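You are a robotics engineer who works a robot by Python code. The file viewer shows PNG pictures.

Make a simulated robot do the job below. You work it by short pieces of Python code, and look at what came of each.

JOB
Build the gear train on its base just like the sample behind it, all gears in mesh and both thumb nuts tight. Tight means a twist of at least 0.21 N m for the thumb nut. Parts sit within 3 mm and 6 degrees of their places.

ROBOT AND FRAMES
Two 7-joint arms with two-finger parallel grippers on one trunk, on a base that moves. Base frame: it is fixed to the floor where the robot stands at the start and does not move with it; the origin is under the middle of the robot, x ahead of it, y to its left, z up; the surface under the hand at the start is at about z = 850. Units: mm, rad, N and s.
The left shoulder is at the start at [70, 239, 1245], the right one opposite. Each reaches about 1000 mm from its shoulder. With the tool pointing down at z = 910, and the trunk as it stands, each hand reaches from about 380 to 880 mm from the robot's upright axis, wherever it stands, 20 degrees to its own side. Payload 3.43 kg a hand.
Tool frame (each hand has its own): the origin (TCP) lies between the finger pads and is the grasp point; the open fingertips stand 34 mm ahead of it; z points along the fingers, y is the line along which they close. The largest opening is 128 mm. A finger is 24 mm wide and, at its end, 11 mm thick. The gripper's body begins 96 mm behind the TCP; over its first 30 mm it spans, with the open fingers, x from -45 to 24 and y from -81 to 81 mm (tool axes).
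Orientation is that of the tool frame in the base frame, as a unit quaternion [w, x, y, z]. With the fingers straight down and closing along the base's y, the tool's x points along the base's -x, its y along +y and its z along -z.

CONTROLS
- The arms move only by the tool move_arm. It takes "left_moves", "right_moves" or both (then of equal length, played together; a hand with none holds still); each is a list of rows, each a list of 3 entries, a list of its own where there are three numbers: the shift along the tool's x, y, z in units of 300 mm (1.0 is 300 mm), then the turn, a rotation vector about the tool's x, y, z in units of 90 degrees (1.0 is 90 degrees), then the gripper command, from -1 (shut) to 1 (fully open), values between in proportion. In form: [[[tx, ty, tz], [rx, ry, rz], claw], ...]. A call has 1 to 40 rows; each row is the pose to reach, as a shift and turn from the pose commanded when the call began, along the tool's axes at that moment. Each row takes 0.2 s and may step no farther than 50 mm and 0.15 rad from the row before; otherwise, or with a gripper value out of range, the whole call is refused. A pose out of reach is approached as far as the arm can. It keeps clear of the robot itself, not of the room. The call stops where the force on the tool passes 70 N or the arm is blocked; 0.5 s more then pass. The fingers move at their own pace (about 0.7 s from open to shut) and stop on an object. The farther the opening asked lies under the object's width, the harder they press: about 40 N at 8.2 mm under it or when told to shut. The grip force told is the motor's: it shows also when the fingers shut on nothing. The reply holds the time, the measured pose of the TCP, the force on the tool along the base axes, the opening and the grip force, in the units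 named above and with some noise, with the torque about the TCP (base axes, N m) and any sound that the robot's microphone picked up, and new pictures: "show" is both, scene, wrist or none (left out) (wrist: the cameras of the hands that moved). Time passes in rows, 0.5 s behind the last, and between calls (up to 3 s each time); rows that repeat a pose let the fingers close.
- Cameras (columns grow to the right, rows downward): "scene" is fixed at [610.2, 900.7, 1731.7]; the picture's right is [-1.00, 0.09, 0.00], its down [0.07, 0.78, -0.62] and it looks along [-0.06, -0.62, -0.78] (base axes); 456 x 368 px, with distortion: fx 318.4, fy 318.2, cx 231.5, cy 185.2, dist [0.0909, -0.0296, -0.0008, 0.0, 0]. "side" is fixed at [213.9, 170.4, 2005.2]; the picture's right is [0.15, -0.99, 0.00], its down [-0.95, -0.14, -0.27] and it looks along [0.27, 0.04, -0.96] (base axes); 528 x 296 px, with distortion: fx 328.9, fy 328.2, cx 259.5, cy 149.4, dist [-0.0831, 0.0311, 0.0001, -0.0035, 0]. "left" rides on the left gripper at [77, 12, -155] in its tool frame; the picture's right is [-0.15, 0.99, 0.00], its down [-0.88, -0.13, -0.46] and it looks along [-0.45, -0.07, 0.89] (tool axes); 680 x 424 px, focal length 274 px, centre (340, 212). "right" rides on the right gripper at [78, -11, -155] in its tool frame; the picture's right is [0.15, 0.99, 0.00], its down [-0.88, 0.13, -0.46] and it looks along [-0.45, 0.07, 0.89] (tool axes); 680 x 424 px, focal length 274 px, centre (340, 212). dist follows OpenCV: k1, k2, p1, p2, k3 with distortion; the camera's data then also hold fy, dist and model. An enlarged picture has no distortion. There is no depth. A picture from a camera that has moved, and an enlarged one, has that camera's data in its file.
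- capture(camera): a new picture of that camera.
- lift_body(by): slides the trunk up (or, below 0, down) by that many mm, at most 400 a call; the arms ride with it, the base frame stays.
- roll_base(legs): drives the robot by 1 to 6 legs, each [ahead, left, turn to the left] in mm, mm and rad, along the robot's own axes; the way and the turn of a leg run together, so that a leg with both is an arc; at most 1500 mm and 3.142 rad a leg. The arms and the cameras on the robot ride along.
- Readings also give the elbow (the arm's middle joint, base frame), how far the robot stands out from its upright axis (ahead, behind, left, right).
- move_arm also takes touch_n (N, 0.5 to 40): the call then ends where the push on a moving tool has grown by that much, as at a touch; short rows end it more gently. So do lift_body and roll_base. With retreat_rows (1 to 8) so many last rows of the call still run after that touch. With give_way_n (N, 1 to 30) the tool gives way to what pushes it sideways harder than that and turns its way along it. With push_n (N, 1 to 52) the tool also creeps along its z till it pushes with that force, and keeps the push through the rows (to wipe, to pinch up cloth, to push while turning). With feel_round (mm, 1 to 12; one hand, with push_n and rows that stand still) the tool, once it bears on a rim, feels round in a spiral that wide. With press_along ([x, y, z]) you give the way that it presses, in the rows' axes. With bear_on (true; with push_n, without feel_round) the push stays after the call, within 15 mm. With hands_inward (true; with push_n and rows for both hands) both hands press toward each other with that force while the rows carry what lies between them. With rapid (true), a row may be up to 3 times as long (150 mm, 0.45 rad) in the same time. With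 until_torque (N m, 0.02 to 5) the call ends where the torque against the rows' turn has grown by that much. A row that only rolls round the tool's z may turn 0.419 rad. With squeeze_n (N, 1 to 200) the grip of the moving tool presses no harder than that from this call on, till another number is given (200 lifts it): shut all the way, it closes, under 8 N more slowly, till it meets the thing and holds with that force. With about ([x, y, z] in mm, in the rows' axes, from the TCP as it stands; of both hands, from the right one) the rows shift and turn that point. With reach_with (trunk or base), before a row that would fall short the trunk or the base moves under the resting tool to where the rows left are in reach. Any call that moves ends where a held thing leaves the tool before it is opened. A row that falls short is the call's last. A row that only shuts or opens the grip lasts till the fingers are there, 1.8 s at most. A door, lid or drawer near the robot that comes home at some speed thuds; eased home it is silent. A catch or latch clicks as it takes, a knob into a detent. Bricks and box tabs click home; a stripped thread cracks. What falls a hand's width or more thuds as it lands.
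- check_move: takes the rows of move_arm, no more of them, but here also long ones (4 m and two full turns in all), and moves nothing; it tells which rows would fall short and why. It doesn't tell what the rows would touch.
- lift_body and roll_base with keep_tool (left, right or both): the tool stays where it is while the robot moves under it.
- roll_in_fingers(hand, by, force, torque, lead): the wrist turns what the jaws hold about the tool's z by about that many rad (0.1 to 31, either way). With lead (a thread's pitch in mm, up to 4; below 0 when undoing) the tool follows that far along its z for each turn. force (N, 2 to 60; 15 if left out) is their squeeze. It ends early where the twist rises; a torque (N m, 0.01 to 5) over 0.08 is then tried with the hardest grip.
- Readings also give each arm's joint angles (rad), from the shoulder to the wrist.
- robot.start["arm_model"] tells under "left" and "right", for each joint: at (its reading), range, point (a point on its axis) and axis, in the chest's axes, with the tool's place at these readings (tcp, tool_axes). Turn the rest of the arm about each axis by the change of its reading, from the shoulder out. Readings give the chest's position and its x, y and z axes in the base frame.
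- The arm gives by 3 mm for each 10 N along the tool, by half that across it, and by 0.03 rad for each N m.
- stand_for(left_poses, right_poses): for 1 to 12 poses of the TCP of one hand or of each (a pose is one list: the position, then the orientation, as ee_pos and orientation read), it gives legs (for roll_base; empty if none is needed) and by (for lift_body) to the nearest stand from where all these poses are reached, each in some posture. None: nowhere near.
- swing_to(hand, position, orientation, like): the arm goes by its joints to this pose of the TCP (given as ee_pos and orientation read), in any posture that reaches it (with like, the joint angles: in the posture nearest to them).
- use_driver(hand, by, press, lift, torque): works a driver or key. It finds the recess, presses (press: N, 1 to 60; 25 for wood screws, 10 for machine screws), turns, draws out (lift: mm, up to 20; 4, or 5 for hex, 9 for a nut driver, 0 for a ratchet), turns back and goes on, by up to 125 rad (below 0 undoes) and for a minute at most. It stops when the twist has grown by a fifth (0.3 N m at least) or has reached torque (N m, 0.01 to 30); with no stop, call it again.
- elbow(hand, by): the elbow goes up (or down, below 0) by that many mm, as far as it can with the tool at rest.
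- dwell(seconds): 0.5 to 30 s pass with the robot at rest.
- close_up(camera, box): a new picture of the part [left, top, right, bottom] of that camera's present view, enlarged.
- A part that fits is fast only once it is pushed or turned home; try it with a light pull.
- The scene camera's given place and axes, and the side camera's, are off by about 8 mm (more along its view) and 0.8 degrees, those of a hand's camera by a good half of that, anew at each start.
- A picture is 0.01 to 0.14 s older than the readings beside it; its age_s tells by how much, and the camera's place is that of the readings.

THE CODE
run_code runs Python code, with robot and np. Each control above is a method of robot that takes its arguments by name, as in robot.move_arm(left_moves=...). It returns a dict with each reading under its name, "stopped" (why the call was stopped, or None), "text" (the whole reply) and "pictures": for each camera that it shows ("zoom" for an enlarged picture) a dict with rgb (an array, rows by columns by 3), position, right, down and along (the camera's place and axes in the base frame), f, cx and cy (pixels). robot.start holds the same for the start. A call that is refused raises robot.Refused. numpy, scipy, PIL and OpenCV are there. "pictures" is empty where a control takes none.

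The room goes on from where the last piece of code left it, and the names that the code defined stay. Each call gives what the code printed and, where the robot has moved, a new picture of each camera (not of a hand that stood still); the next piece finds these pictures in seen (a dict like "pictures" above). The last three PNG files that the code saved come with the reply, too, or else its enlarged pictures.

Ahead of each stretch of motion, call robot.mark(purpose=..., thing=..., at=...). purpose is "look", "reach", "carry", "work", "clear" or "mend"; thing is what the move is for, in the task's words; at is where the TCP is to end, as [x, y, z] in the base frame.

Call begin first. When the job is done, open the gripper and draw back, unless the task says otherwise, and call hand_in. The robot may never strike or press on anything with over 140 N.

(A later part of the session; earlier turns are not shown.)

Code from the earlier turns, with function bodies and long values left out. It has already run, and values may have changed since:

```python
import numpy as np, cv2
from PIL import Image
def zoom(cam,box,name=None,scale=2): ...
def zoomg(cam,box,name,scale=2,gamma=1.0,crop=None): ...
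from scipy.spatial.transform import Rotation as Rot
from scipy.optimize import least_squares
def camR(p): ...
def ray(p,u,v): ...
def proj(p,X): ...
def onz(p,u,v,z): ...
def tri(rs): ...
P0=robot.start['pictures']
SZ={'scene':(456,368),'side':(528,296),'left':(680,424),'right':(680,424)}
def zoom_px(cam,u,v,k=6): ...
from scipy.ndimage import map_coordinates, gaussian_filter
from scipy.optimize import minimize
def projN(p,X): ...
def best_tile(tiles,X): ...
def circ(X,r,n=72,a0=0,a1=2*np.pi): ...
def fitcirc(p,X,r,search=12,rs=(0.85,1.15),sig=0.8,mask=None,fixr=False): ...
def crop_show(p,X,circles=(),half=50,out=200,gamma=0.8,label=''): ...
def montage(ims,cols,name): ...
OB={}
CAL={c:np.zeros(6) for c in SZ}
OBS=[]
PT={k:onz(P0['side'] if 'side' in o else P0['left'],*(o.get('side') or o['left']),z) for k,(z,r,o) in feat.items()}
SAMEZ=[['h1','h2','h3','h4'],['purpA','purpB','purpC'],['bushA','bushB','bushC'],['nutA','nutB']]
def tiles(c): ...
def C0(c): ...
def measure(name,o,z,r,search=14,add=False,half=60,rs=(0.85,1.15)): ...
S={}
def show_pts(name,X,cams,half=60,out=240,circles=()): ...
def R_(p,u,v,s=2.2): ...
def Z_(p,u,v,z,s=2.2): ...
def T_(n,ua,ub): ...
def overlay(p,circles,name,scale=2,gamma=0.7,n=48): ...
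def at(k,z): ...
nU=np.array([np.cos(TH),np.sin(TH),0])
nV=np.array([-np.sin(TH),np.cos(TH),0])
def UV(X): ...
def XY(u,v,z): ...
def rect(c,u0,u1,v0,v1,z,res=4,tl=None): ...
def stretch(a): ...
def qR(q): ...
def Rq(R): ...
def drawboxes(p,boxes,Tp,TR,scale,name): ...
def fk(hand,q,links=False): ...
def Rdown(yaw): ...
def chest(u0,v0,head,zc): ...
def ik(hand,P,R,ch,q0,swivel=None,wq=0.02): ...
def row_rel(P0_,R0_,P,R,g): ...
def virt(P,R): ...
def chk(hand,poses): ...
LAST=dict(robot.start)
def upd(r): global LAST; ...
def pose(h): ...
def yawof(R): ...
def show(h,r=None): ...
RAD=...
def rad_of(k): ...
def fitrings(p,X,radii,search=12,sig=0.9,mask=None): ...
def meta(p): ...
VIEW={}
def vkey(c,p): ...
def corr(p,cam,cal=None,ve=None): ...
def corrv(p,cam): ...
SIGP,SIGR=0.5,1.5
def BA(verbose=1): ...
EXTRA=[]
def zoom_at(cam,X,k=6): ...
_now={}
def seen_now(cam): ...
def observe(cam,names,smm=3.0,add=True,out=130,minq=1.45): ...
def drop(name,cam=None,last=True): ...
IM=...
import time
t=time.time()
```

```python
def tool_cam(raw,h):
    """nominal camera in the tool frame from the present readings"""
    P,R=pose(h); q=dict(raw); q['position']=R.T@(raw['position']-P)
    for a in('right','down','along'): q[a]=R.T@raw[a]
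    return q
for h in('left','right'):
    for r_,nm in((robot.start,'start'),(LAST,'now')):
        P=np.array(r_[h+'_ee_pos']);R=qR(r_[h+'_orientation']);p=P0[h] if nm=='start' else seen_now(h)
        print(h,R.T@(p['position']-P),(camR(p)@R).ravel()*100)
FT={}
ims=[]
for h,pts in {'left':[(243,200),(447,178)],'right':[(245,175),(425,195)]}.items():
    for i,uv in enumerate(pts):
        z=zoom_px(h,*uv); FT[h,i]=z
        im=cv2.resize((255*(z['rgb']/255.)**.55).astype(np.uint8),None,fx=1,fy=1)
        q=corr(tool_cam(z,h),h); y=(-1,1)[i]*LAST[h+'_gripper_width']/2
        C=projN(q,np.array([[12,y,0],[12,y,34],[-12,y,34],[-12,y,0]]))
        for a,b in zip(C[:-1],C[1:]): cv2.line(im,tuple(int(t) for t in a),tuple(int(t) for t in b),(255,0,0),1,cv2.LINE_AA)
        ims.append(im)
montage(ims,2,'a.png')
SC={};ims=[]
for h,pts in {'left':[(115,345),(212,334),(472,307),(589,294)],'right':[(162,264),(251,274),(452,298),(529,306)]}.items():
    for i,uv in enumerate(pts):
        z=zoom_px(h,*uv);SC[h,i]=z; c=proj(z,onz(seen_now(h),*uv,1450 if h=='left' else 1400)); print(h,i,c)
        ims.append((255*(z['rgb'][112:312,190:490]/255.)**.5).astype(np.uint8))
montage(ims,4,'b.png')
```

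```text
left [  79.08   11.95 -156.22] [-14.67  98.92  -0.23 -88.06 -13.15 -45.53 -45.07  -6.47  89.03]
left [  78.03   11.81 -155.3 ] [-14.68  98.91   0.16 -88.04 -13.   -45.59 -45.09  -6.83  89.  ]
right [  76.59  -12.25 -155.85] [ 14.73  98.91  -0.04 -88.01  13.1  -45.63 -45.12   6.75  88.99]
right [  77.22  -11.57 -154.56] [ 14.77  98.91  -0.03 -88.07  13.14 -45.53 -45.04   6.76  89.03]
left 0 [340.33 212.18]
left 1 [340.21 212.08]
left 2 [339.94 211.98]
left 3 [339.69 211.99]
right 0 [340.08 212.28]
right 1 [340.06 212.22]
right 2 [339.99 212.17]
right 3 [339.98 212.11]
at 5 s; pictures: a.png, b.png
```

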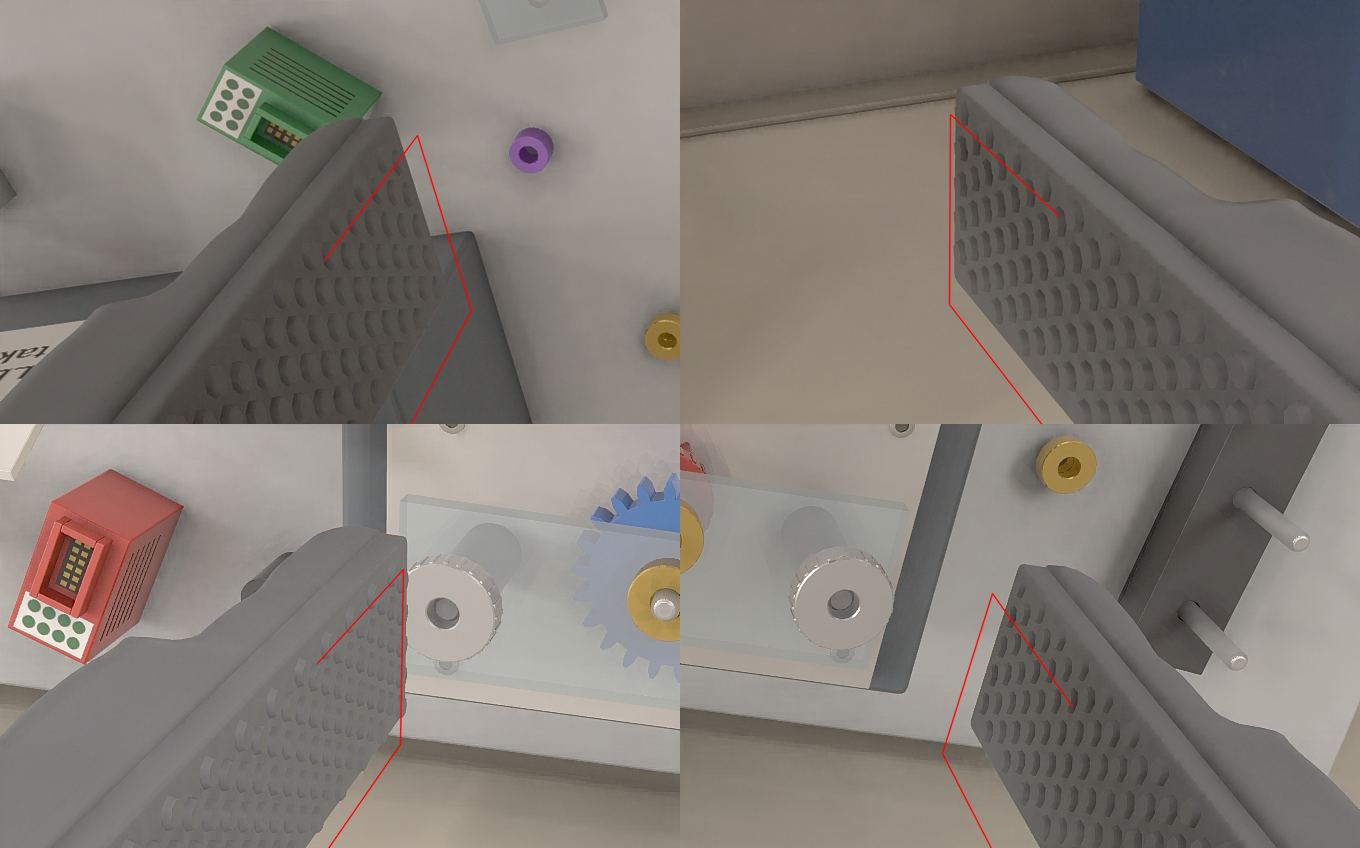

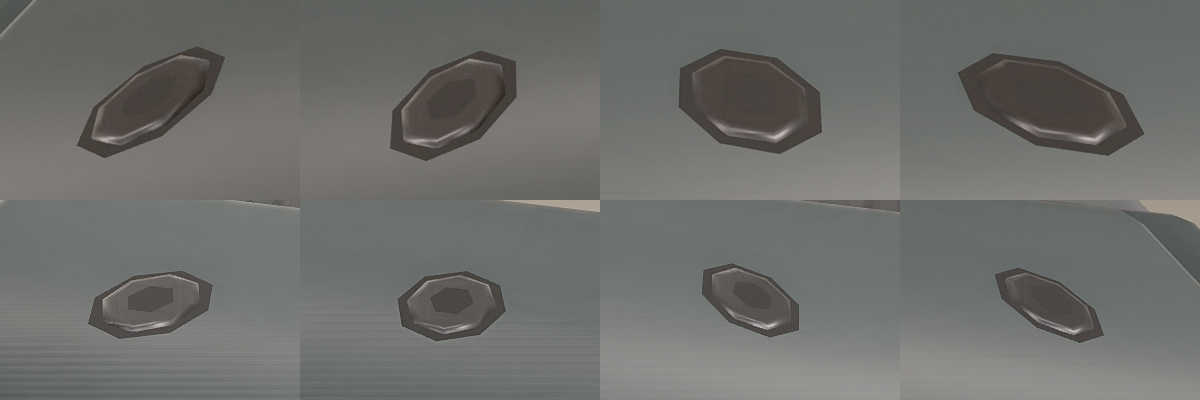

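```python
def mount(h):
    s=1 if h=='left' else -1; a=np.radians(8.465)*s; b=np.arcsin(0.4556)
    right=np.array([-np.sin(a),np.cos(a),0]); e=np.array([np.cos(a),np.sin(a),0])
    along=-np.sin(b)*e+np.cos(b)*np.array([0,0,1]); down=np.cross(along,right)
    return dict(position=np.array([77.6,11.55*s,-155.4]),right=right,down=down,along=along)
MT={h:mount(h) for h in('left','right')}
def in_tool(raw,h): q=dict(raw); q.update(MT[h]); return q
scr={'left':[(340.5,213.8),(343.3,217.3),(340,212),(340.7,215.3)],'right':[(340.5,216),(341.5,217),(340.7,212),(339.2,216.5)]}
tip={'left':[[(393,119),(446,280)],[(276,90),(275,275)]],'right':[[(406,114),(406,288)],[(338,144),(292,298)]]}
TOOLOBS=[]
for h in scr:
    for i in range(4): TOOLOBS.append((h,'s',i,in_tool(meta(SC[h,i]),h),np.array(scr[h][i]),1.5))
    for i in range(2):
        for j in range(2): TOOLOBS.append((h,'f',(i,j),in_tool(meta(FT[h,i]),h),np.array(tip[h][i][j],float),4.))
HW={'left':127.7/2,'right':128.2/2}
def tool_res(cal,g):
    xs,zs_,a,b,xf,dy,zf=g; r=[]
    for h,t,i,p,px,s in TOOLOBS:
        X=[xs,(-a,-b,b,a)[i],zs_] if t=='s' else [(xf,-xf)[i[1]],(HW[h]+dy)*(-1,1)[i[0]],zf]
        r+=list((proj(corr(p,h,cal[h]),X)-px)/s)
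    return np.array(r+[(xs-23.7)/.5,(xf-11.7)/.5,dy/.7,(zf-34)/.5])
def f(x):
    cal={h:x[6*i:6*i+6]*np.r_[.001,.001,.001,1,1,1] for i,h in enumerate(('left','right'))}
    return np.r_[tool_res(cal,x[12:]),(x[:3]-CAL['left'][:3]*1000)/2,(x[6:9]-CAL['right'][:3]*1000)/2]
o=least_squares(f,np.r_[np.zeros(12),24,-102,50,27,12,0,34]); print(o.x[:6],o.x[6:12],o.x[12:]); print(o.fun)
```

```text
[ 0.85 -1.    1.81 -2.93  1.89 10.38] [ 4.28  4.63 -1.45 -0.97  5.08 -6.91] [  23.54 -104.36   52.48   28.79   11.26    0.27   34.  ]
[-0.06 -0.12 -0.05 -0.22 -0.01  0.26  0.06 -0.05  0.43 -0.34  0.53  1.52 -0.14 -0.   -0.31 -0.19  0.18 -0.22 -0.06  0.12 -0.02 -0.04 -0.01  0.28 -0.13  0.37
 -0.73 -0.85  0.36 -0.39 -0.23 -0.02 -0.32 -0.89  0.39  0.   -0.56  0.56  0.38  0.45 -0.13  0.58]
at 5 s; pictures: none, as the robot has not moved
```

```python
def f2(x):
    cal={h:x[6*i:6*i+6]*np.r_[.001,.001,.001,1,1,1] for i,h in enumerate(('left','right'))}
    # x[19:22]: common uncertainty of the nominal mount
    c2={h:cal[h]+np.r_[0,0,0,camR(MT[h])@(x[19:22]*[1,1 if h=='left' else -1,1])] for h in cal}
    return np.r_[tool_res(c2,x[12:19]),x[19:22]/.35]
x0=np.r_[o.x,0,0,0]; r0=f2(x0); J=np.array([(f2(x0+1e-4*e)-r0)/1e-4 for e in np.eye(22)]).T
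Jg=J[:,12:]; Pn=np.eye(len(r0))-Jg@np.linalg.pinv(Jg); TA=Pn@J[:,:12]; Tb=Pn@r0; Tx0=x0[:12].copy()
def ex_tool(cal,pt):
    x=np.r_[cal['left'],cal['right']]/np.tile([.001,.001,.001,1,1,1],2); return TA@(x-Tx0)+Tb
EXTRA[:]=[ex_tool]
BA()
for k in PT: print(k,UV(PT[k]))
print([np.linalg.norm(PT[a]-PT[b]).round(2) for a,b in[('h1','h2'),('h2','h3'),('h3','h4'),('studL','studR'),('sh1','sh4')]])
ch=(np.array(LAST['chest position']),np.array(LAST['chest axes']).T)
for yw in (90,110,135):
  for P in [XY(729,462,990),XY(877,445,935),XY(466,88,940)]:
    q,e,pts=ik('left',P,Rdown(yw),ch,np.array([.7,.7,-1.1,1.6,1.,-1.6,-.5])); print(yw,q,e.round(1),UV(pts[3]).round())
```

```text
scene [-8.43  0.29 -8.4  -8.67  3.74  3.64] +- [0.8 1.1 1.1 1.2 1.5 1.5]
side [12.8  -4.98  8.83 -5.23 -2.77 11.31] +- [1.8 1.4 0.9 1.5 2.  2. ]
left [ 0.87 -1.34  1.72 -2.91  1.9   8.53] +- [1.3 0.9 0.7 0.3 0.5 1.7]
right [ 4.49  5.15 -1.83 -1.09  5.16 -9.06] +- [1.4 1.1 0.8 0.3 0.5 1.8]
side  26 med 0.25 []
right [-1.48 -0.14  1.94 -0.46  0.17 -0.26] 16 med 0.20 []
left [-1.61  1.08 -0.97  0.16 -0.05 -0.44] 21 med 0.27 []
scene  31 med 0.32 []
right [ 0.97  0.19 -0.23  0.01 -0.2   0.56] 15 med 0.51 []
left [-0.14  0.16  1.71  0.21  0.02  0.18] 21 med 0.22 []
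pt sd [0.81 0.41 1.88]
h1 [470.48 198.21 869.86]
h2 [488.06 165.09 869.86]
h3 [488.07 125.08 869.86]
h4 [470.09  86.56 869.85]
purpA [ 480.95 -331.15  861.58]
purpB [733.04 340.67 861.6 ]
purpC [424.47 438.79 861.59]
bushA [ 555.75 -332.17  865.1 ]
bushB [597.19 173.85 865.11]
bushC [834.39 382.31 865.11]
tubeA [ 398.16 -332.19  886.27]
nutA [507.3  442.02 864.49]
nutB [622.66 440.43 864.5 ]
red [606.05 234.56 872.78]
studL [479.26 250.45 925.69]
studR [479.19  27.36 925.69]
sh1 [882.98 444.44 927.13]
sh2 [833.4  450.48 927.57]
sh3 [783.77 456.35 927.77]
sh4 [734.16 462.5  927.55]
tubeB [902.09 -85.77 886.27]
yellow [487.58 -83.21 873.56]
blue [ 483.44 -217.81  873.56]
green [ 566.95 -403.18  873.58]
sB1 [ 820.42  198.15 1062.83]
sB2 [ 838.08  165.03 1062.84]
sB3 [ 837.81  124.76 1062.81]
sB4 [ 819.82   86.33 1062.81]
sNutR [ 829.18   27.   1069.77]
purpD [ 908.41 -323.45  861.59]
bushD [925.93 309.62 865.11]
[np.float64(37.5), np.float64(40.01), np.float64(42.51), np.float64(223.1), np.float64(149.91)]
90 [ 0.74  1.05 -0.99  1.78  1.16 -1.49 -0.94] 0.0 [ 442.  636. 1267.]
90 [ 0.92  0.69 -1.04  1.13  1.1  -1.43 -1.23] 0.0 [ 555.  528. 1232.]
90 [ 0.46  0.38 -1.35  2.32  0.58 -1.98  0.02] 0.0 [ 455.  408. 1067.]
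110 [ 0.71  1.04 -0.94  1.78  1.15 -1.51 -0.6 ] 0.0 [ 440.  634. 1261.]
110 [ 0.9   0.68 -1.    1.13  1.07 -1.45 -0.89] 0.0 [ 554.  526. 1227.]
110 [ 0.42  0.37 -1.3   2.32  0.56 -2.01  0.33] 0.0 [ 442.  404. 1059.]
135 [ 0.67  1.02 -0.88  1.78  1.13 -1.54 -0.17] 0.0 [ 437.  631. 1252.]
135 [ 0.88  0.67 -0.95  1.13  1.04 -1.47 -0.47] 0.0 [ 552.  523. 1221.]
135 [ 0.42  0.37 -1.3   2.32  0.56 -2.01  0.76] 0.0 [ 442.  404. 1059.]
at 5 s; pictures: none, as the robot has not moved
```

```python
def ex_dist(cal,pt): return np.array([(np.linalg.norm(pt[a]-pt[b])-d)/.04 for a,b,d in[('h1','h2',37.5),('h2','h3',40),('h3','h4',42.5)]])
EXTRA[:]=[ex_tool,ex_dist]; BA(0)
Pg=PT['sh4']+[0,0,65]; Rg=Rdown(90)
q1_,e,_=ik('left',Pg,Rg,ch,np.array([.7,.9,-1.05,1.7,1.1,-1.5,-.9])); q0_=np.array(LAST['left_joint angles'])
for s in np.linspace(0,1,7):
    P,T=fk('left',q0_+(q1_-q0_)*s); print(UV(ch[1]@P+ch[0]).round(),(ch[1]@T)[:,2])
robot.mark(purpose='reach',thing='first shaft',at=[float(x) for x in Pg])
r=upd(robot.swing_to(hand='left',position=[float(x) for x in Pg],orientation=Rq(Rg),like=[float(x) for x in q1_])); show('left'); print(UV(Pg))
```

```text
[ 548.  550. 1405.] [ 0.  0. -1.]
[ 576.  582. 1341.] [ 0.04 -0.04 -1.  ]
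[ 606.  595. 1268.] [ 0.05 -0.07 -1.  ]
[ 638.  588. 1191.] [ 0.04 -0.08 -1.  ]
[ 670.  562. 1117.] [ 0.03 -0.08 -1.  ]
[ 702.  519. 1049.] [ 0.01 -0.05 -1.  ]
[734. 462. 993.] [ 0. -0. -1.]
left uvz [733.58 463.13 992.6 ] yaw 89.98 lean [-0.25 -0.05] F [-0.28 -0.23  0.1 ] M [-0.01, -0.01, -0.03] w 127.7 grip 0.1 stopped None
   q [ 0.74  1.04 -0.96  1.79  1.16 -1.51 -0.93] elbow [ 442.  633. 1267.] chest z 1427.8 t 9.4
[734.14 462.49 992.59]
at 9 s; pictures: scene, left, side
```

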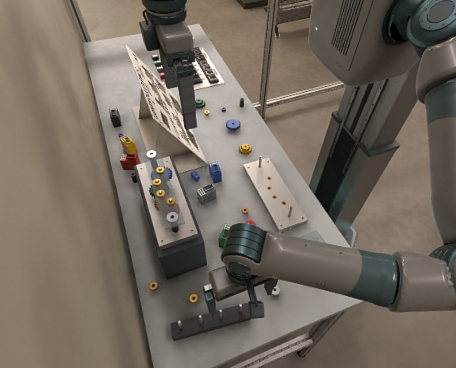

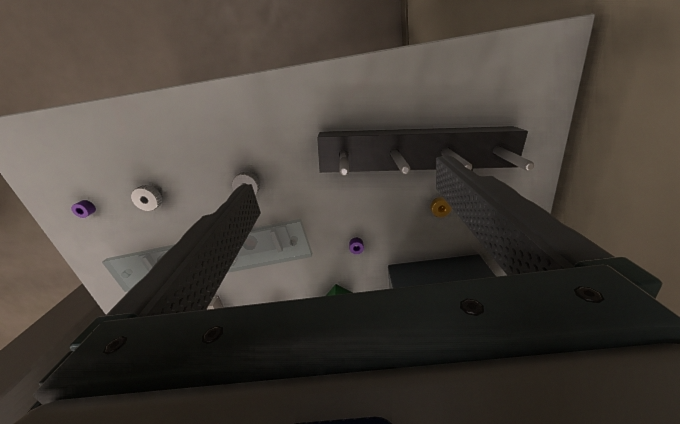

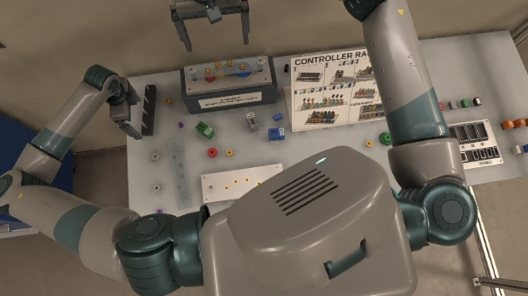

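```python
def campose(h):
    """tool pose implied by the camera's given place"""
    p=seen_now(h); R=camR(p).T@camR(MT[h]); U,_,Vt=np.linalg.svd(R);R=U@Vt
    return p['position']-R@MT[h]['position'],R
def cmp(h):
    P,R=campose(h); P2,R2=pose(h); print(h,'cam-implied',UV(P),'yaw %.2f'%yawof(R),'lean',np.degrees([R[:,2]@nU,R[:,2]@nV]),'| in tool',R2.T@(P-P2))
cmp('left')
IM=observe('left',['purpB','purpC','nutA','bushC','sh1','sh2','sh3','sh4'],smm=3,out=200)
montage(IM,4,'a.png')
BA()
for k in ['sh1','sh2','sh3','sh4','h1','h4']: print(k,UV(PT[k]))
zs4=zoomg('left',[290,115,430,190],'b.png',2,.5)
```

```text
left cam-implied [733.44 461.91 992.98] yaw 90.00 lean [-0.23 -0.02] | in tool [-1.22 -0.15 -0.38]
scene [-8.26  0.74 -9.14 -8.57  3.61  3.73] +- [0.7 1.  0.9 1.  1.1 1.3]
side [12.25 -5.46  8.49 -4.84 -3.05 11.2 ] +- [1.7 1.3 0.8 1.4 2.  1.6]
left [ 2.17 -1.4   1.6  -2.95  2.12  8.23] +- [1.1 0.8 0.7 0.3 0.5 1.2]
right [ 5.56  5.53 -1.9  -1.08  5.38 -9.33] +- [1.3 1.  0.7 0.3 0.5 1.3]
side  26 med 0.26 []
right [-1.55 -0.13  2.14 -0.52  0.24 -0.18] 16 med 0.24 []
left [-1.82  0.7  -0.6   0.05 -0.08 -0.22] 21 med 0.30 []
scene  31 med 0.35 [('sh2', 5.2)]
right [ 1.05  0.19 -0.14 -0.02 -0.11  0.41] 15 med 0.48 [('sh2', 3.3)]
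left [ 0.03 -0.2   1.97  0.21 -0.03  0.28] 21 med 0.38 [('sh2', 3.0)]
left [ 1.02  0.06 -0.67  0.2  -0.06 -0.26] 8 med 0.60 [('sh2', 3.2)]
pt sd [0.48 0.34 1.3 ]
sh1 [882.1  444.4  927.68]
sh2 [833.72 451.16 926.95]
sh3 [782.99 456.52 928.16]
sh4 [733.44 462.56 928.11]
h1 [469.95 198.37 870.53]
h4 [469.61  86.74 870.52]
at 9 s; pictures: a.png, b.png
```

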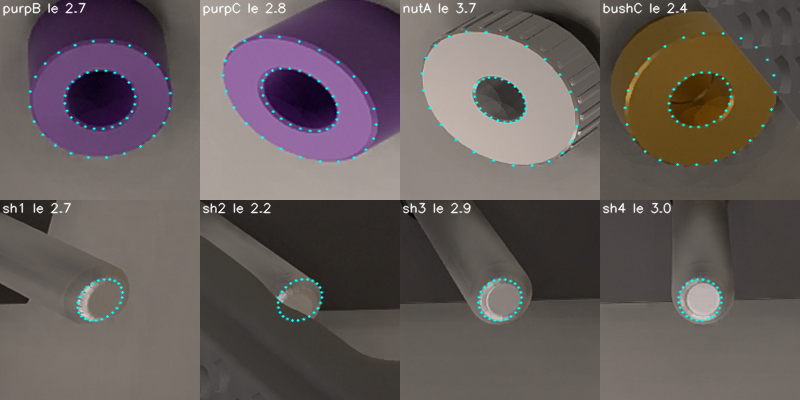

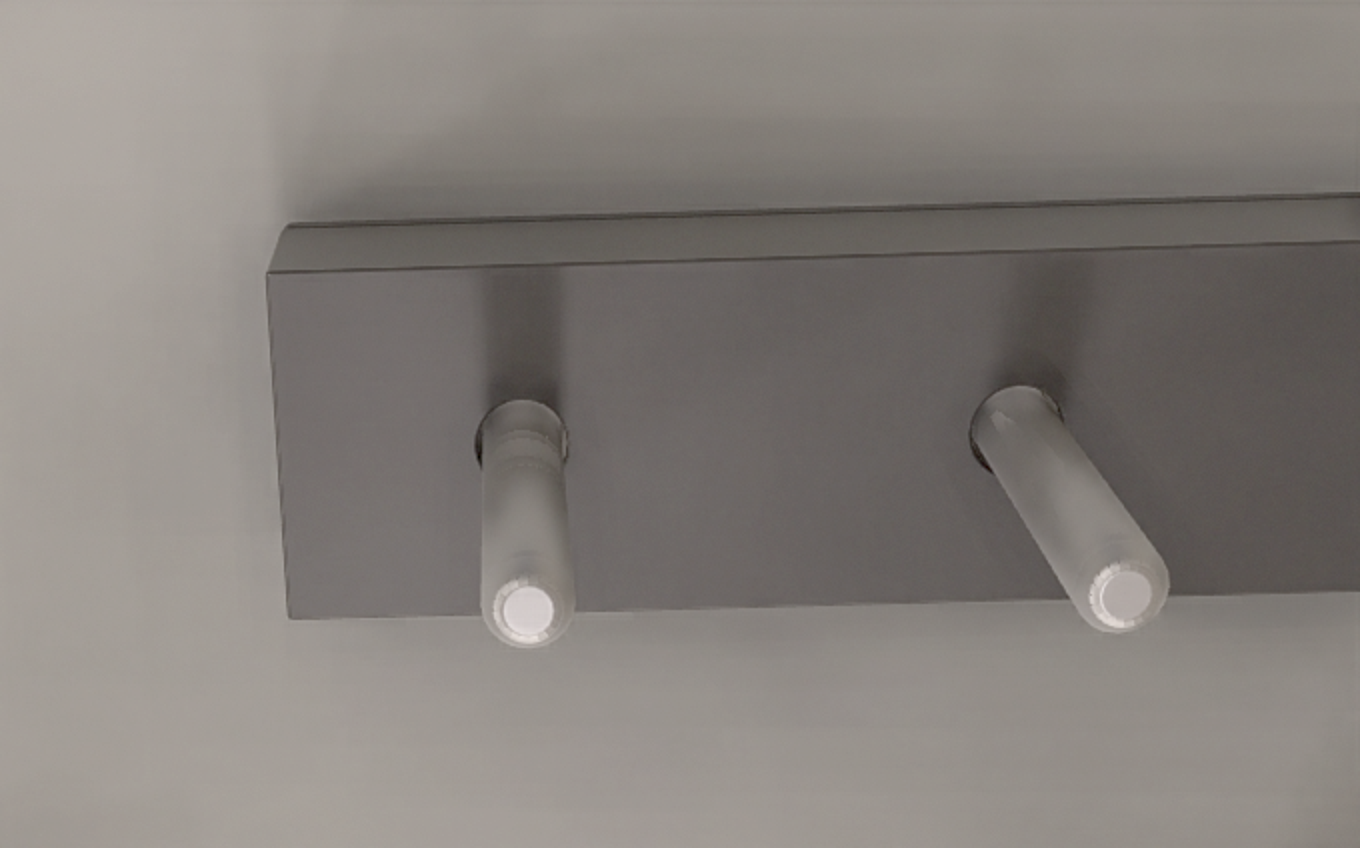

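```python
drop('sh2','left');drop('bushC','left');BA(0)
RAD['sh']=[2.1]
from scipy.spatial.transform import Slerp
def est(h):
    """tool pose in the calibrated world"""
    raw=seen_now(h); p=corrv(raw,h); m=corr(MT[h],h); R=camR(p).T@camR(m)
    return p['position']-R@m['position'],R
def showest(h):
    P,R=est(h); print(h,'est',UV(P),'yaw %.2f'%yawof(R),'lean',np.degrees([R[:,2]@nU,R[:,2]@nV]),'bias',UV(P-CMD[h][0]))
CMD={'left':(Pg.copy(),Rg.copy()),'right':None}
CMD['right']=(est('right')[0],Rdown(179.7))
GR={'left':1.,'right':1.}
def gval(w): return float(np.clip(w/64-1,-1,1))
def curve(pts,rad):
    pts=[np.array(p,float) for p in pts]; out=[pts[0]]
    for i in range(1,len(pts)-1):
        a,b,c=pts[i-1],pts[i],pts[i+1]; r=rad[i-1] if np.ndim(rad) else rad
        la,lc=np.linalg.norm(a-b),np.linalg.norm(c-b)
        A=b+(a-b)/la*min(r,la*(.5 if i>1 else 1)); C=b+(c-b)/lc*min(r,lc*(.5 if i<len(pts)-2 else 1))
        for t in np.linspace(0,1,16): out.append((1-t)**2*A+2*t*(1-t)*b+t*t*C)
    out.append(pts[-1]); out=np.array(out); s=np.r_[0,np.cumsum(np.linalg.norm(np.diff(out,axis=0),axis=1))]
    k=np.r_[True,np.diff(s)>1e-6]; return out[k],s[k]
def timing(L,vmax,acc,v0,v1,n=None):
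    if L<1e-6: return np.array([L])
    s=np.linspace(0,L,400); v=np.minimum(vmax,np.minimum(np.sqrt(v0**2+2*acc*s),np.sqrt(v1**2+2*acc*(L-s))))
    t=np.r_[0,np.cumsum(np.diff(s)/((v[1:]+v[:-1])/2))]; N=max(int(np.ceil(t[-1])),n or 1)
    return np.interp(np.linspace(0,t[-1],N+1)[1:],t,s)
def path(P0_,R0_,way,R1=None,rad=40,vmax=42,acc=14,v0=4,v1=3,rot=(0,1),g=None,g0=None,gat=0.,n=None):
    """list of (P,R,g); rot: part of the way in which the hand turns; g from share gat of the way on"""
    C,s=curve([P0_]+list(way),rad); L=s[-1]; R1=R0_ if R1 is None else R1
    rv=Rot.from_matrix(R1@R0_.T).as_rotvec()
    while True:
        ss=timing(L,vmax,acc,v0,v1,n); f=np.clip((ss/max(L,1e-6)-rot[0])/(rot[1]-rot[0]),0,1) if L>1e-6 else np.array([1.]); f=.5*f+.5*f*f*(3-2*f)
        if np.abs(np.diff(np.r_[0,f])).max()*np.linalg.norm(rv)<0.14: break
        n=len(ss)+1
    return [(np.array([np.interp(x,s,C[:,i]) for i in range(3)]),Rot.from_rotvec(rv*ff).as_matrix()@R0_,(g if (g is not None and x>=gat*L) else g0)) for x,ff in zip(ss,f)]
def run(plans,check=True,**kw):
    """plans: hand -> list of commanded (P,R,g)"""
    N=max(len(v) for v in plans.values()); args={}
    for h,pl in plans.items():
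        pl=pl+[pl[-1]]*(N-len(pl)); g=GR[h]; rows=[]
        for P,R,gg in pl:
            g=g if gg is None else gg; rows.append(row_rel(*CMD[h],P,R,g))
        args[h+'_moves']=rows
    if check:
        c=robot.check_move(**args)
        if 'fall short' in c['text'] and 'no row' not in c['text']: print('CHECK:',c['text']); return None
    r=upd(robot.move_arm(**args,**kw))
    for h,pl in plans.items():
        GR[h]=args[h+'_moves'][-1][2]; CMD[h]=(pl[-1][0].copy(),pl[-1][1].copy())
        if r['stopped'] or kw.get('push_n') or kw.get('give_way_n'): CMD[h]=(est(h)[0],CMD[h][1] if np.linalg.norm(Rot.from_matrix(est(h)[1]@CMD[h][1].T).as_rotvec())<.012 else est(h)[1])
        show(h); showest(h)
    extra=[l for l in r['text'].split('\n') if not l.startswith(('time','left_','right_','trunk','robot x','stands','chest'))]
    print(N,'rows',extra)
    return r
def aim(h,P,R):
    """commanded pose that should bring the tool to (P,R), keeping the present bias"""
    Pe,Re=est(h); return CMD[h][0]+(P-Pe),R@Re.T@CMD[h][1]
def mark(purpose,thing,P): robot.mark(purpose=purpose,thing=thing,at=[round(float(x),1) for x in P])
def hold(pl,g,n=1): return pl+[(pl[-1][0],pl[-1][1],g)]*n
print(robot.check_move(left_moves=[[[0,0,.1],[0,0,0],1]])['text'])
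```

```text
every row is in reach
at 9 s; pictures: scene, side
```

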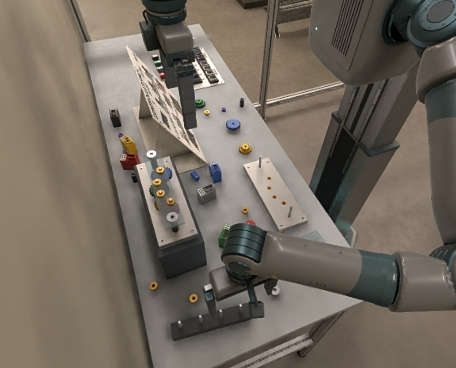

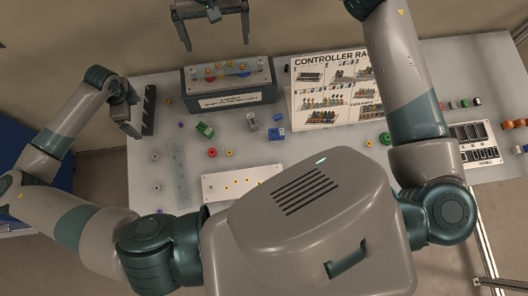

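```python
h='left'; showest(h); print(UV(PT['sh4']))
G_=np.r_[PT['sh4'][:2],934.]
Pc,Rc=aim(h,G_,Rdown(90))
P0c=CMD[h][0]
pl=[]
for f in [.03,.09,.17,.27,.40,.57,.75,.89,.97,1]:
    P=P0c+(Pc-P0c)*np.array([min(1,f*3),min(1,f*3),f]); pl.append((P,Rc,gval(24)))
pl=hold(pl,gval(24));pl=hold(pl,-1)
mark('reach','first shaft',G_)
r=run({h:pl},squeeze_n=40)
```

```text
left est [733.65 461.84 992.84] yaw 89.98 lean [-0.22  0.02] bias [-0.49 -0.65  0.26]
[733.48 462.62 928.24]
left uvz [734.08 463.39 933.8 ] yaw 89.91 lean [ 0.04 -0.25] F [-0.45 -0.81  0.8 ] M [0.0, -0.02, 0.0] w 6.6 grip 39.7 stopped None
   q [ 0.67  1.   -0.99  1.7   1.1  -1.41 -0.97] elbow [ 441.  625. 1242.] chest z 1427.8 t 12.4
left est [734.53 462.66 933.32] yaw 89.92 lean [ 0.05 -0.17] bias [ 0.57 -0.61 -0.43]
12 rows ["left joints allow a turn about the tool's z of: [2.094, -4.538]"]
at 12 s; pictures: scene, left, side
```

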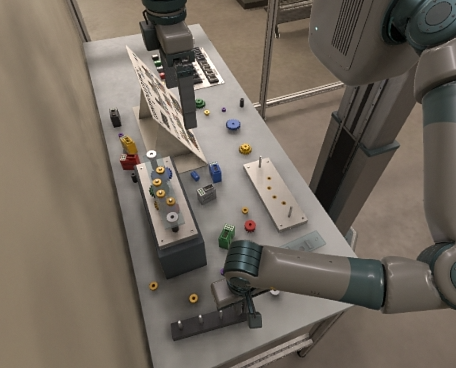

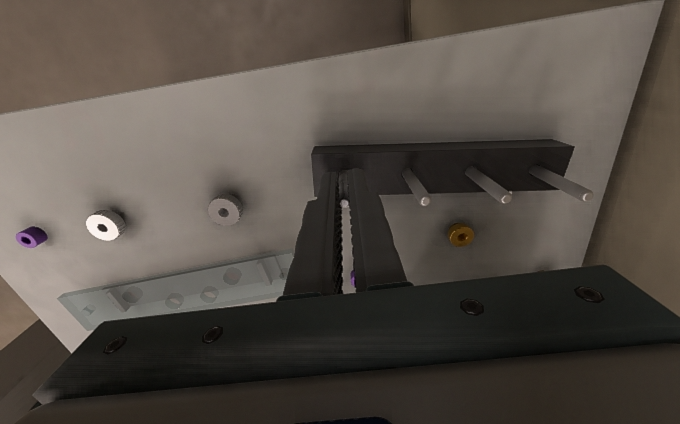

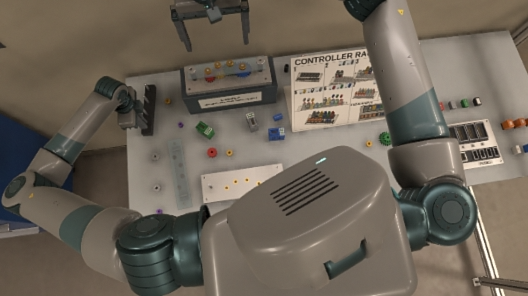

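```python
IM=observe('left',['purpC','nutA','nutB','bushC','sh1','sh2','sh3'],smm=3,out=200)
montage(IM,4,'a.png')
BA(); showest('left'); cmp('left')
zs4=zoomg('left',[290,140,404,215],'b.png',2,.5)
```

```text
scene [-8.08  0.78 -8.76 -8.81  3.82  3.62] +- [0.7 1.  0.9 1.  1.1 1.3]
side [12.09 -4.65  8.79 -5.51 -3.26 11.01] +- [1.7 1.3 0.8 1.4 2.  1.6]
left [ 2.14 -1.4   1.67 -2.94  2.13  8.27] +- [1.1 0.8 0.6 0.3 0.5 1.2]
right [ 5.52  5.06 -1.76 -1.04  5.38 -9.28] +- [1.3 1.  0.7 0.3 0.5 1.3]
side  26 med 0.25 []
right [-1.56 -0.09  2.06 -0.5   0.07 -0.18] 16 med 0.23 []
left [-2.    0.62 -0.99  0.17 -0.1  -0.41] 21 med 0.24 []
scene  31 med 0.31 []
right [ 0.93  0.16 -0.24  0.07 -0.16  0.45] 15 med 0.56 []
left [-0.15 -0.42  1.71  0.27  0.01  0.13] 21 med 0.29 []
left [ 0.57  0.42 -0.69  0.62  0.13 -0.48] 6 med 0.60 []
left [ 0.82 -1.15  0.44 -0.72  0.    0.53] 7 med 0.70 [('sh3', 5.0)]
pt sd [0.42 0.32 1.22]
left est [733.84 462.87 933.86] yaw 89.95 lean [ 0.12 -0.14] bias [-0.13 -0.4   0.11]
left cam-implied [734.53 462.66 933.32] yaw 89.92 lean [ 0.05 -0.17] | in tool [-0.73  0.45  0.49]
at 12 s; pictures: a.png, b.png
```

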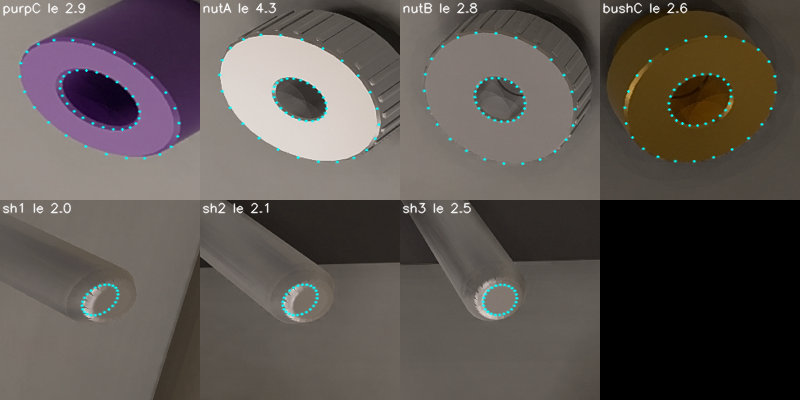

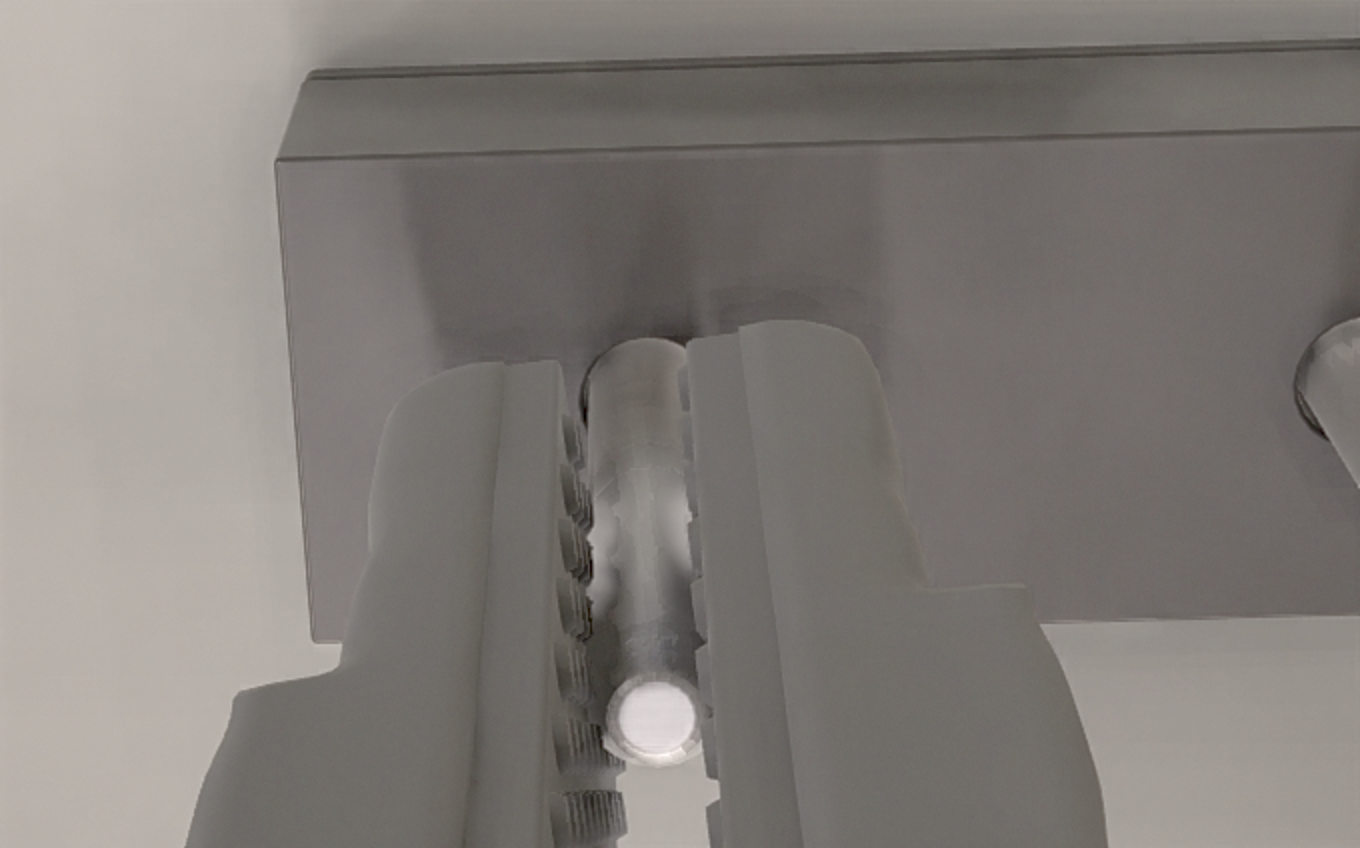

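```python
for k in('sh1','sh2','sh3'): drop(k,'left')
BA(0); showest('left')
def toolcam(raw,h):
    """calibrated hand camera in a frame with x,y,z = tool x, -tool y, -tool z (z up), origin TCP"""
    q=corr(in_tool(raw,h),h); F=np.array([1,-1,-1.])
    for a in('position','right','down','along'): q[a]=q[a]*F
    return q
def inhand(h,z,radii,xy=(0,0),smm=2.5,mask=None,name=None,k=6):
    """centre of a level ring at height z above the TCP, as (tool x, -tool y)"""
    X=np.array([xy[0],xy[1],z],float); uv=proj(toolcam(seen_now(h),h),X); p=toolcam(zoom_px(h,*uv,k=k),h)
    ppm=p['f']/((X-p['position'])@p['along'])
    px,s,s0=fitrings(p,X,radii,search=int(min(30,smm*ppm)),mask=mask); C=onz(p,*px,z)
    im=crop_show(p,C,[(C,r) for r in radii],half=max(8,max(radii)*1.5)*ppm,out=400,gamma=.6,label=f'{C.round(2)} {s/s0:.1f}')
    if name: Image.fromarray(im).save(name)
    return C,im
Pe,Re=est('left')
Ctop,im=inhand('left',PT['sh4'][2]-Pe[2],[2.1],name='a.png'); print(Ctop, 'expected',(Re.T@(PT['sh4']-Pe))*[1,-1,-1])
h='left'
Pt=np.r_[PT['h4'][:2],961.]
P0c,R0c=CMD[h]
pl=path(P0c,R0c,[P0c+[0,0,95],np.r_[Pt[:2],1025],Pt],Rdown(90),rad=[55,55],acc=12,v0=3)
mark('carry','first shaft',Pt)
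r=run({h:pl})
```

```text
left est [733.99 462.77 933.49] yaw 89.92 lean [ 0.04 -0.17] bias [ 0.02 -0.51 -0.26]
[ 0.07  0.04 -5.62] expected [-0.24  0.18 -5.62]
left uvz [470.61  86.45 961.5 ] yaw 89.98 lean [-0.02 -0.16] F [-0.04 -0.82  0.1 ] M [-0.01, 0.0, 0.03] w 6.6 grip 40.2 stopped None
   q [ 0.93  0.36 -1.79  2.36  0.83 -1.7   0.46] elbow [ 591.  398. 1175.] chest z 1428.6 t 16.3
left est [470.13  86.12 961.45] yaw 89.99 lean [-0.02 -0.11] bias [ 0.34 -0.48  0.45]
17 rows ["left joints allow a turn about the tool's z of: [2.443, -2.793]"]
at 16 s; pictures: scene, left, side, a.png
```

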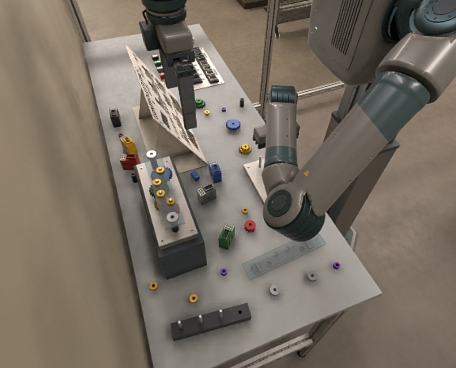

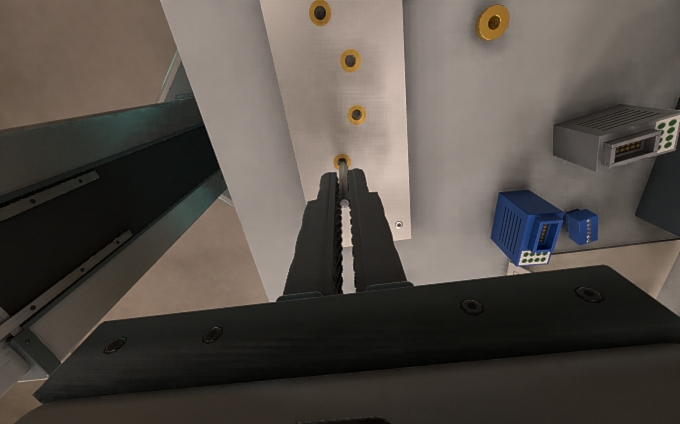

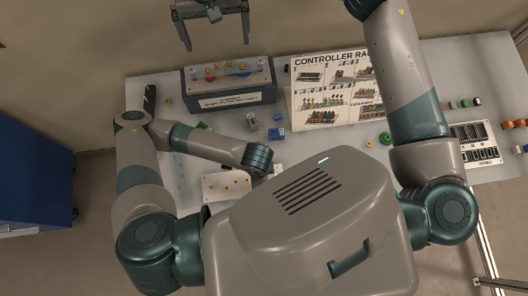

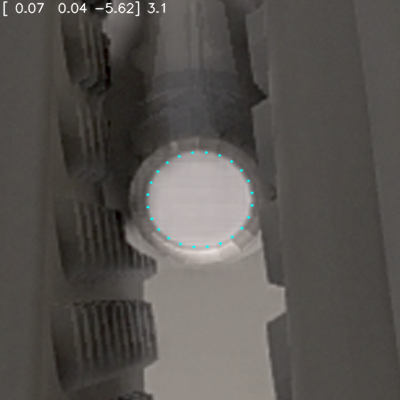

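```python
IM=observe('left',['h1','h2','h3','bushB'],smm=3,out=200)
BA(); showest('left'); print(UV(PT['h4']))
Ctop,im=inhand('left',-5.62,[2.1]);print(Ctop)
IM.append(cv2.resize(im,(200,200)));montage(IM,5,'a.png')
raw=zoom_px('left',342,170); p=toolcam(raw,'left')
Pe,Re=est('left'); Hh=(Re.T@(PT['h4']-Pe))*[1,-1,-1]; print('hole in tool',Hh)
im=cv2.resize((255*(raw['rgb'][100:300,240:440]/255.)**.7).astype(np.uint8),None,fx=5,fy=5,interpolation=cv2.INTER_CUBIC)
for C,r_,col in [(Hh,8,(0,255,255)),(Hh,4.3,(0,255,255)),([0,0,-76],4,(255,0,0))]:
    for q in (projN(p,circ(C,r_,36))-[240,100])*5: cv2.circle(im,(int(q[0]),int(q[1])),2,col,-1)
Image.fromarray(im).save('b.png')
z=zoom_at('side',Pe-[0,0,70]); Image.fromarray(z['rgb']).resize((1056,592),Image.BICUBIC).save('c.png')
```

```text
scene [-8.31  0.82 -8.47 -8.69  3.44  3.26] +- [0.7 1.  0.8 1.  1.1 1.2]
side [12.2  -4.81  9.06 -5.38 -3.04 10.54] +- [1.7 1.3 0.7 1.4 2.  1.4]
left [ 1.87 -1.46  1.84 -2.88  2.07  7.94] +- [1.1 0.7 0.6 0.3 0.5 1.1]
right [ 5.31  5.1  -1.69 -1.11  5.33 -9.67] +- [1.2 1.  0.7 0.3 0.5 1.2]
side  26 med 0.22 []
right [-1.55 -0.01  1.83 -0.56  0.13 -0.28] 16 med 0.26 []
left [-1.87  0.79 -1.06  0.14 -0.09 -0.39] 21 med 0.29 []
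scene  31 med 0.34 []
right [ 1.15  0.04 -0.29 -0.03 -0.17  0.5 ] 15 med 0.49 []
left [-0.02 -0.32  1.62  0.26  0.03  0.23] 21 med 0.29 []
left [ 0.99 -0.26 -0.64  0.39  0.07 -0.29] 6 med 0.36 []
left [-0.08  0.21 -0.11 -0.7  -0.12  0.08] 4 med 0.22 []
left [ 0.38 -0.69  0.16  0.42  0.1   0.18] 4 med 0.21 []
pt sd [0.35 0.29 1.2 ]
left est [470.55  86.1  961.63] yaw 90.00 lean [ 0.03 -0.1 ] bias [ 0.76 -0.5   0.63]
[469.49  86.66 870.42]
[ 0.02 -0.21 -5.62]
hole in tool [  0.72   1.1  -91.21]
at 16 s; pictures: a.png, b.png, c.png
```

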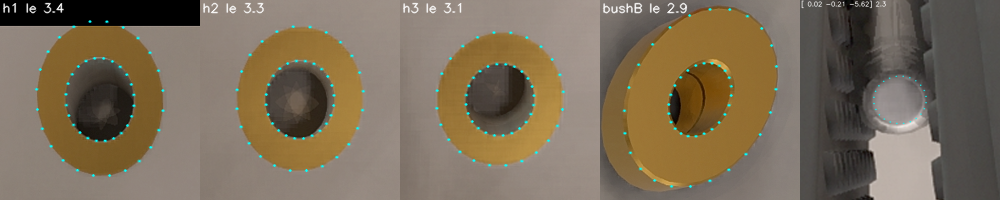

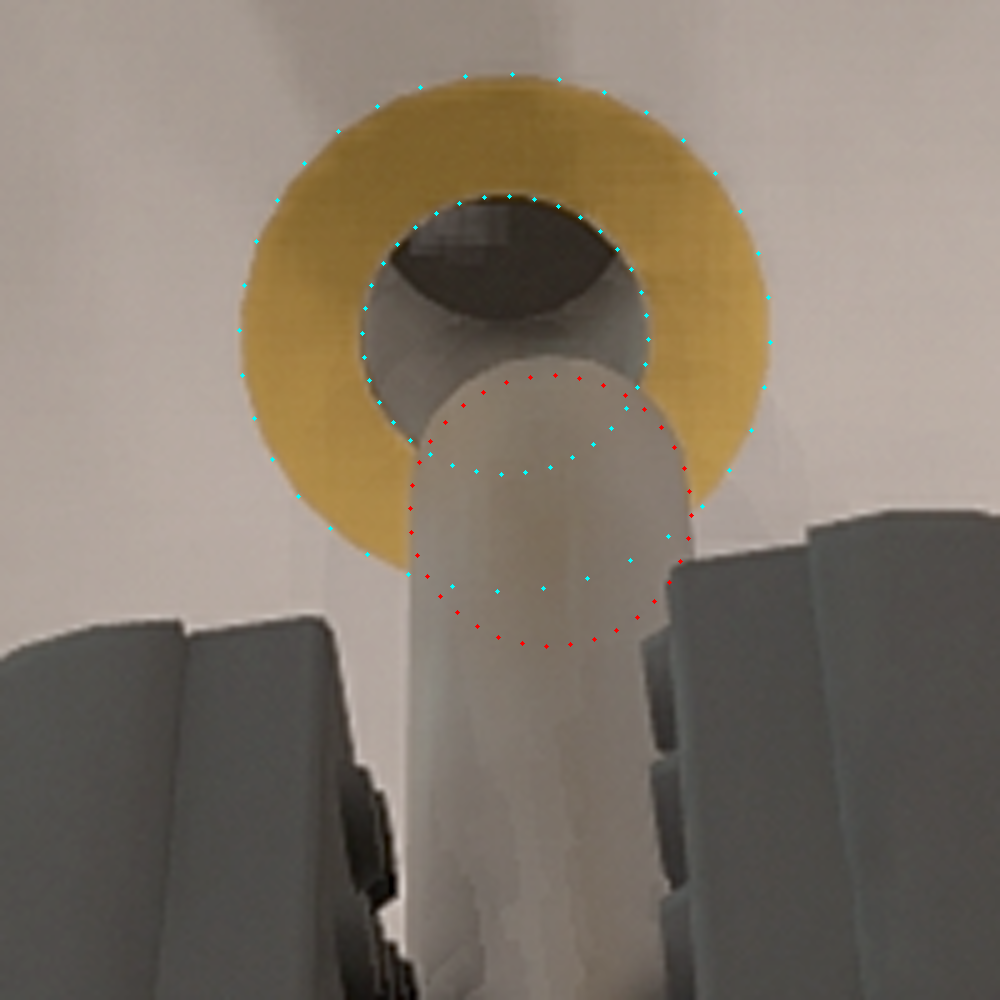

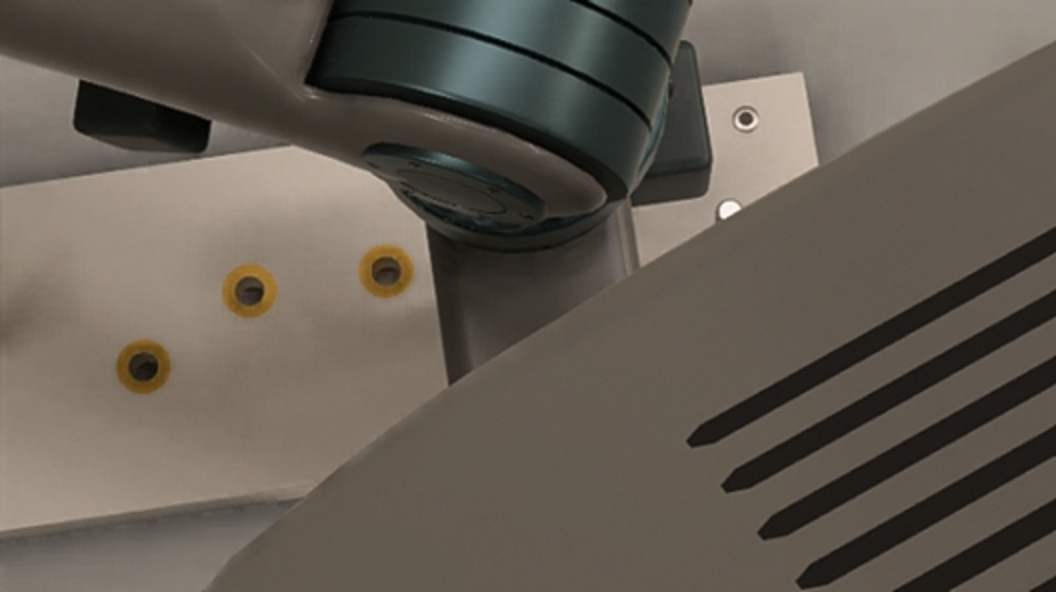

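```python
def descend(h,xy,R,zs,g=None,off=np.zeros(3),nxy=2):
    """rows down to the heights zs (actual TCP z), side error taken out in the first rows; off: held point in tool axes"""
    Pe,Re=est(h); pl=[]
    for i,z in enumerate(zs):
        P=np.r_[(np.r_[xy[:2],0]-R@off)[:2],z]; f=min(1,(i+1)/nxy); P[:2]=Pe[:2]+(P[:2]-Pe[:2])*f
        Ri=Rot.from_rotvec(Rot.from_matrix(R@Re.T).as_rotvec()*f).as_matrix()@Re
        pl.append((*aim(h,P,Ri),g))
    return pl
h='left'
pl=descend(h,PT['h4'],Rdown(90),[959,955,951,947,943,939,936.5,935,933.8,932.6,931.4,930.2,929])
mark('carry','first shaft',np.r_[PT['h4'][:2],933])
r=run({h:pl},touch_n=8)
```

```text
left uvz [469.51  87.31 933.5 ] yaw 89.98 lean [ 0.14 -0.18] F [1.2  0.16 0.3 ] M [0.0, -0.05, 0.0] w 6.6 grip 40.4 stopped stopped in row 13 (left hand): the force on the tool changed by as much as was asked; the commanded pose now lies on the row's line, as far along as the tool got
   q [ 0.89  0.37 -1.83  2.31  0.76 -1.66  0.42] elbow [ 580.  404. 1164.] chest z 1428.4 t 19.4
left est [468.25  86.58 933.21] yaw 90.07 lean [ 0.22 -0.18] bias [0. 0. 0.]
13 rows ["left joints allow a turn about the tool's z of: [2.443, -2.967]", "stopped in row 13 (left hand): the force on the tool changed by as much as was asked; the commanded pose now lies on the row's line, as far along as the tool got"]
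at 19 s; pictures: scene, left, side
```

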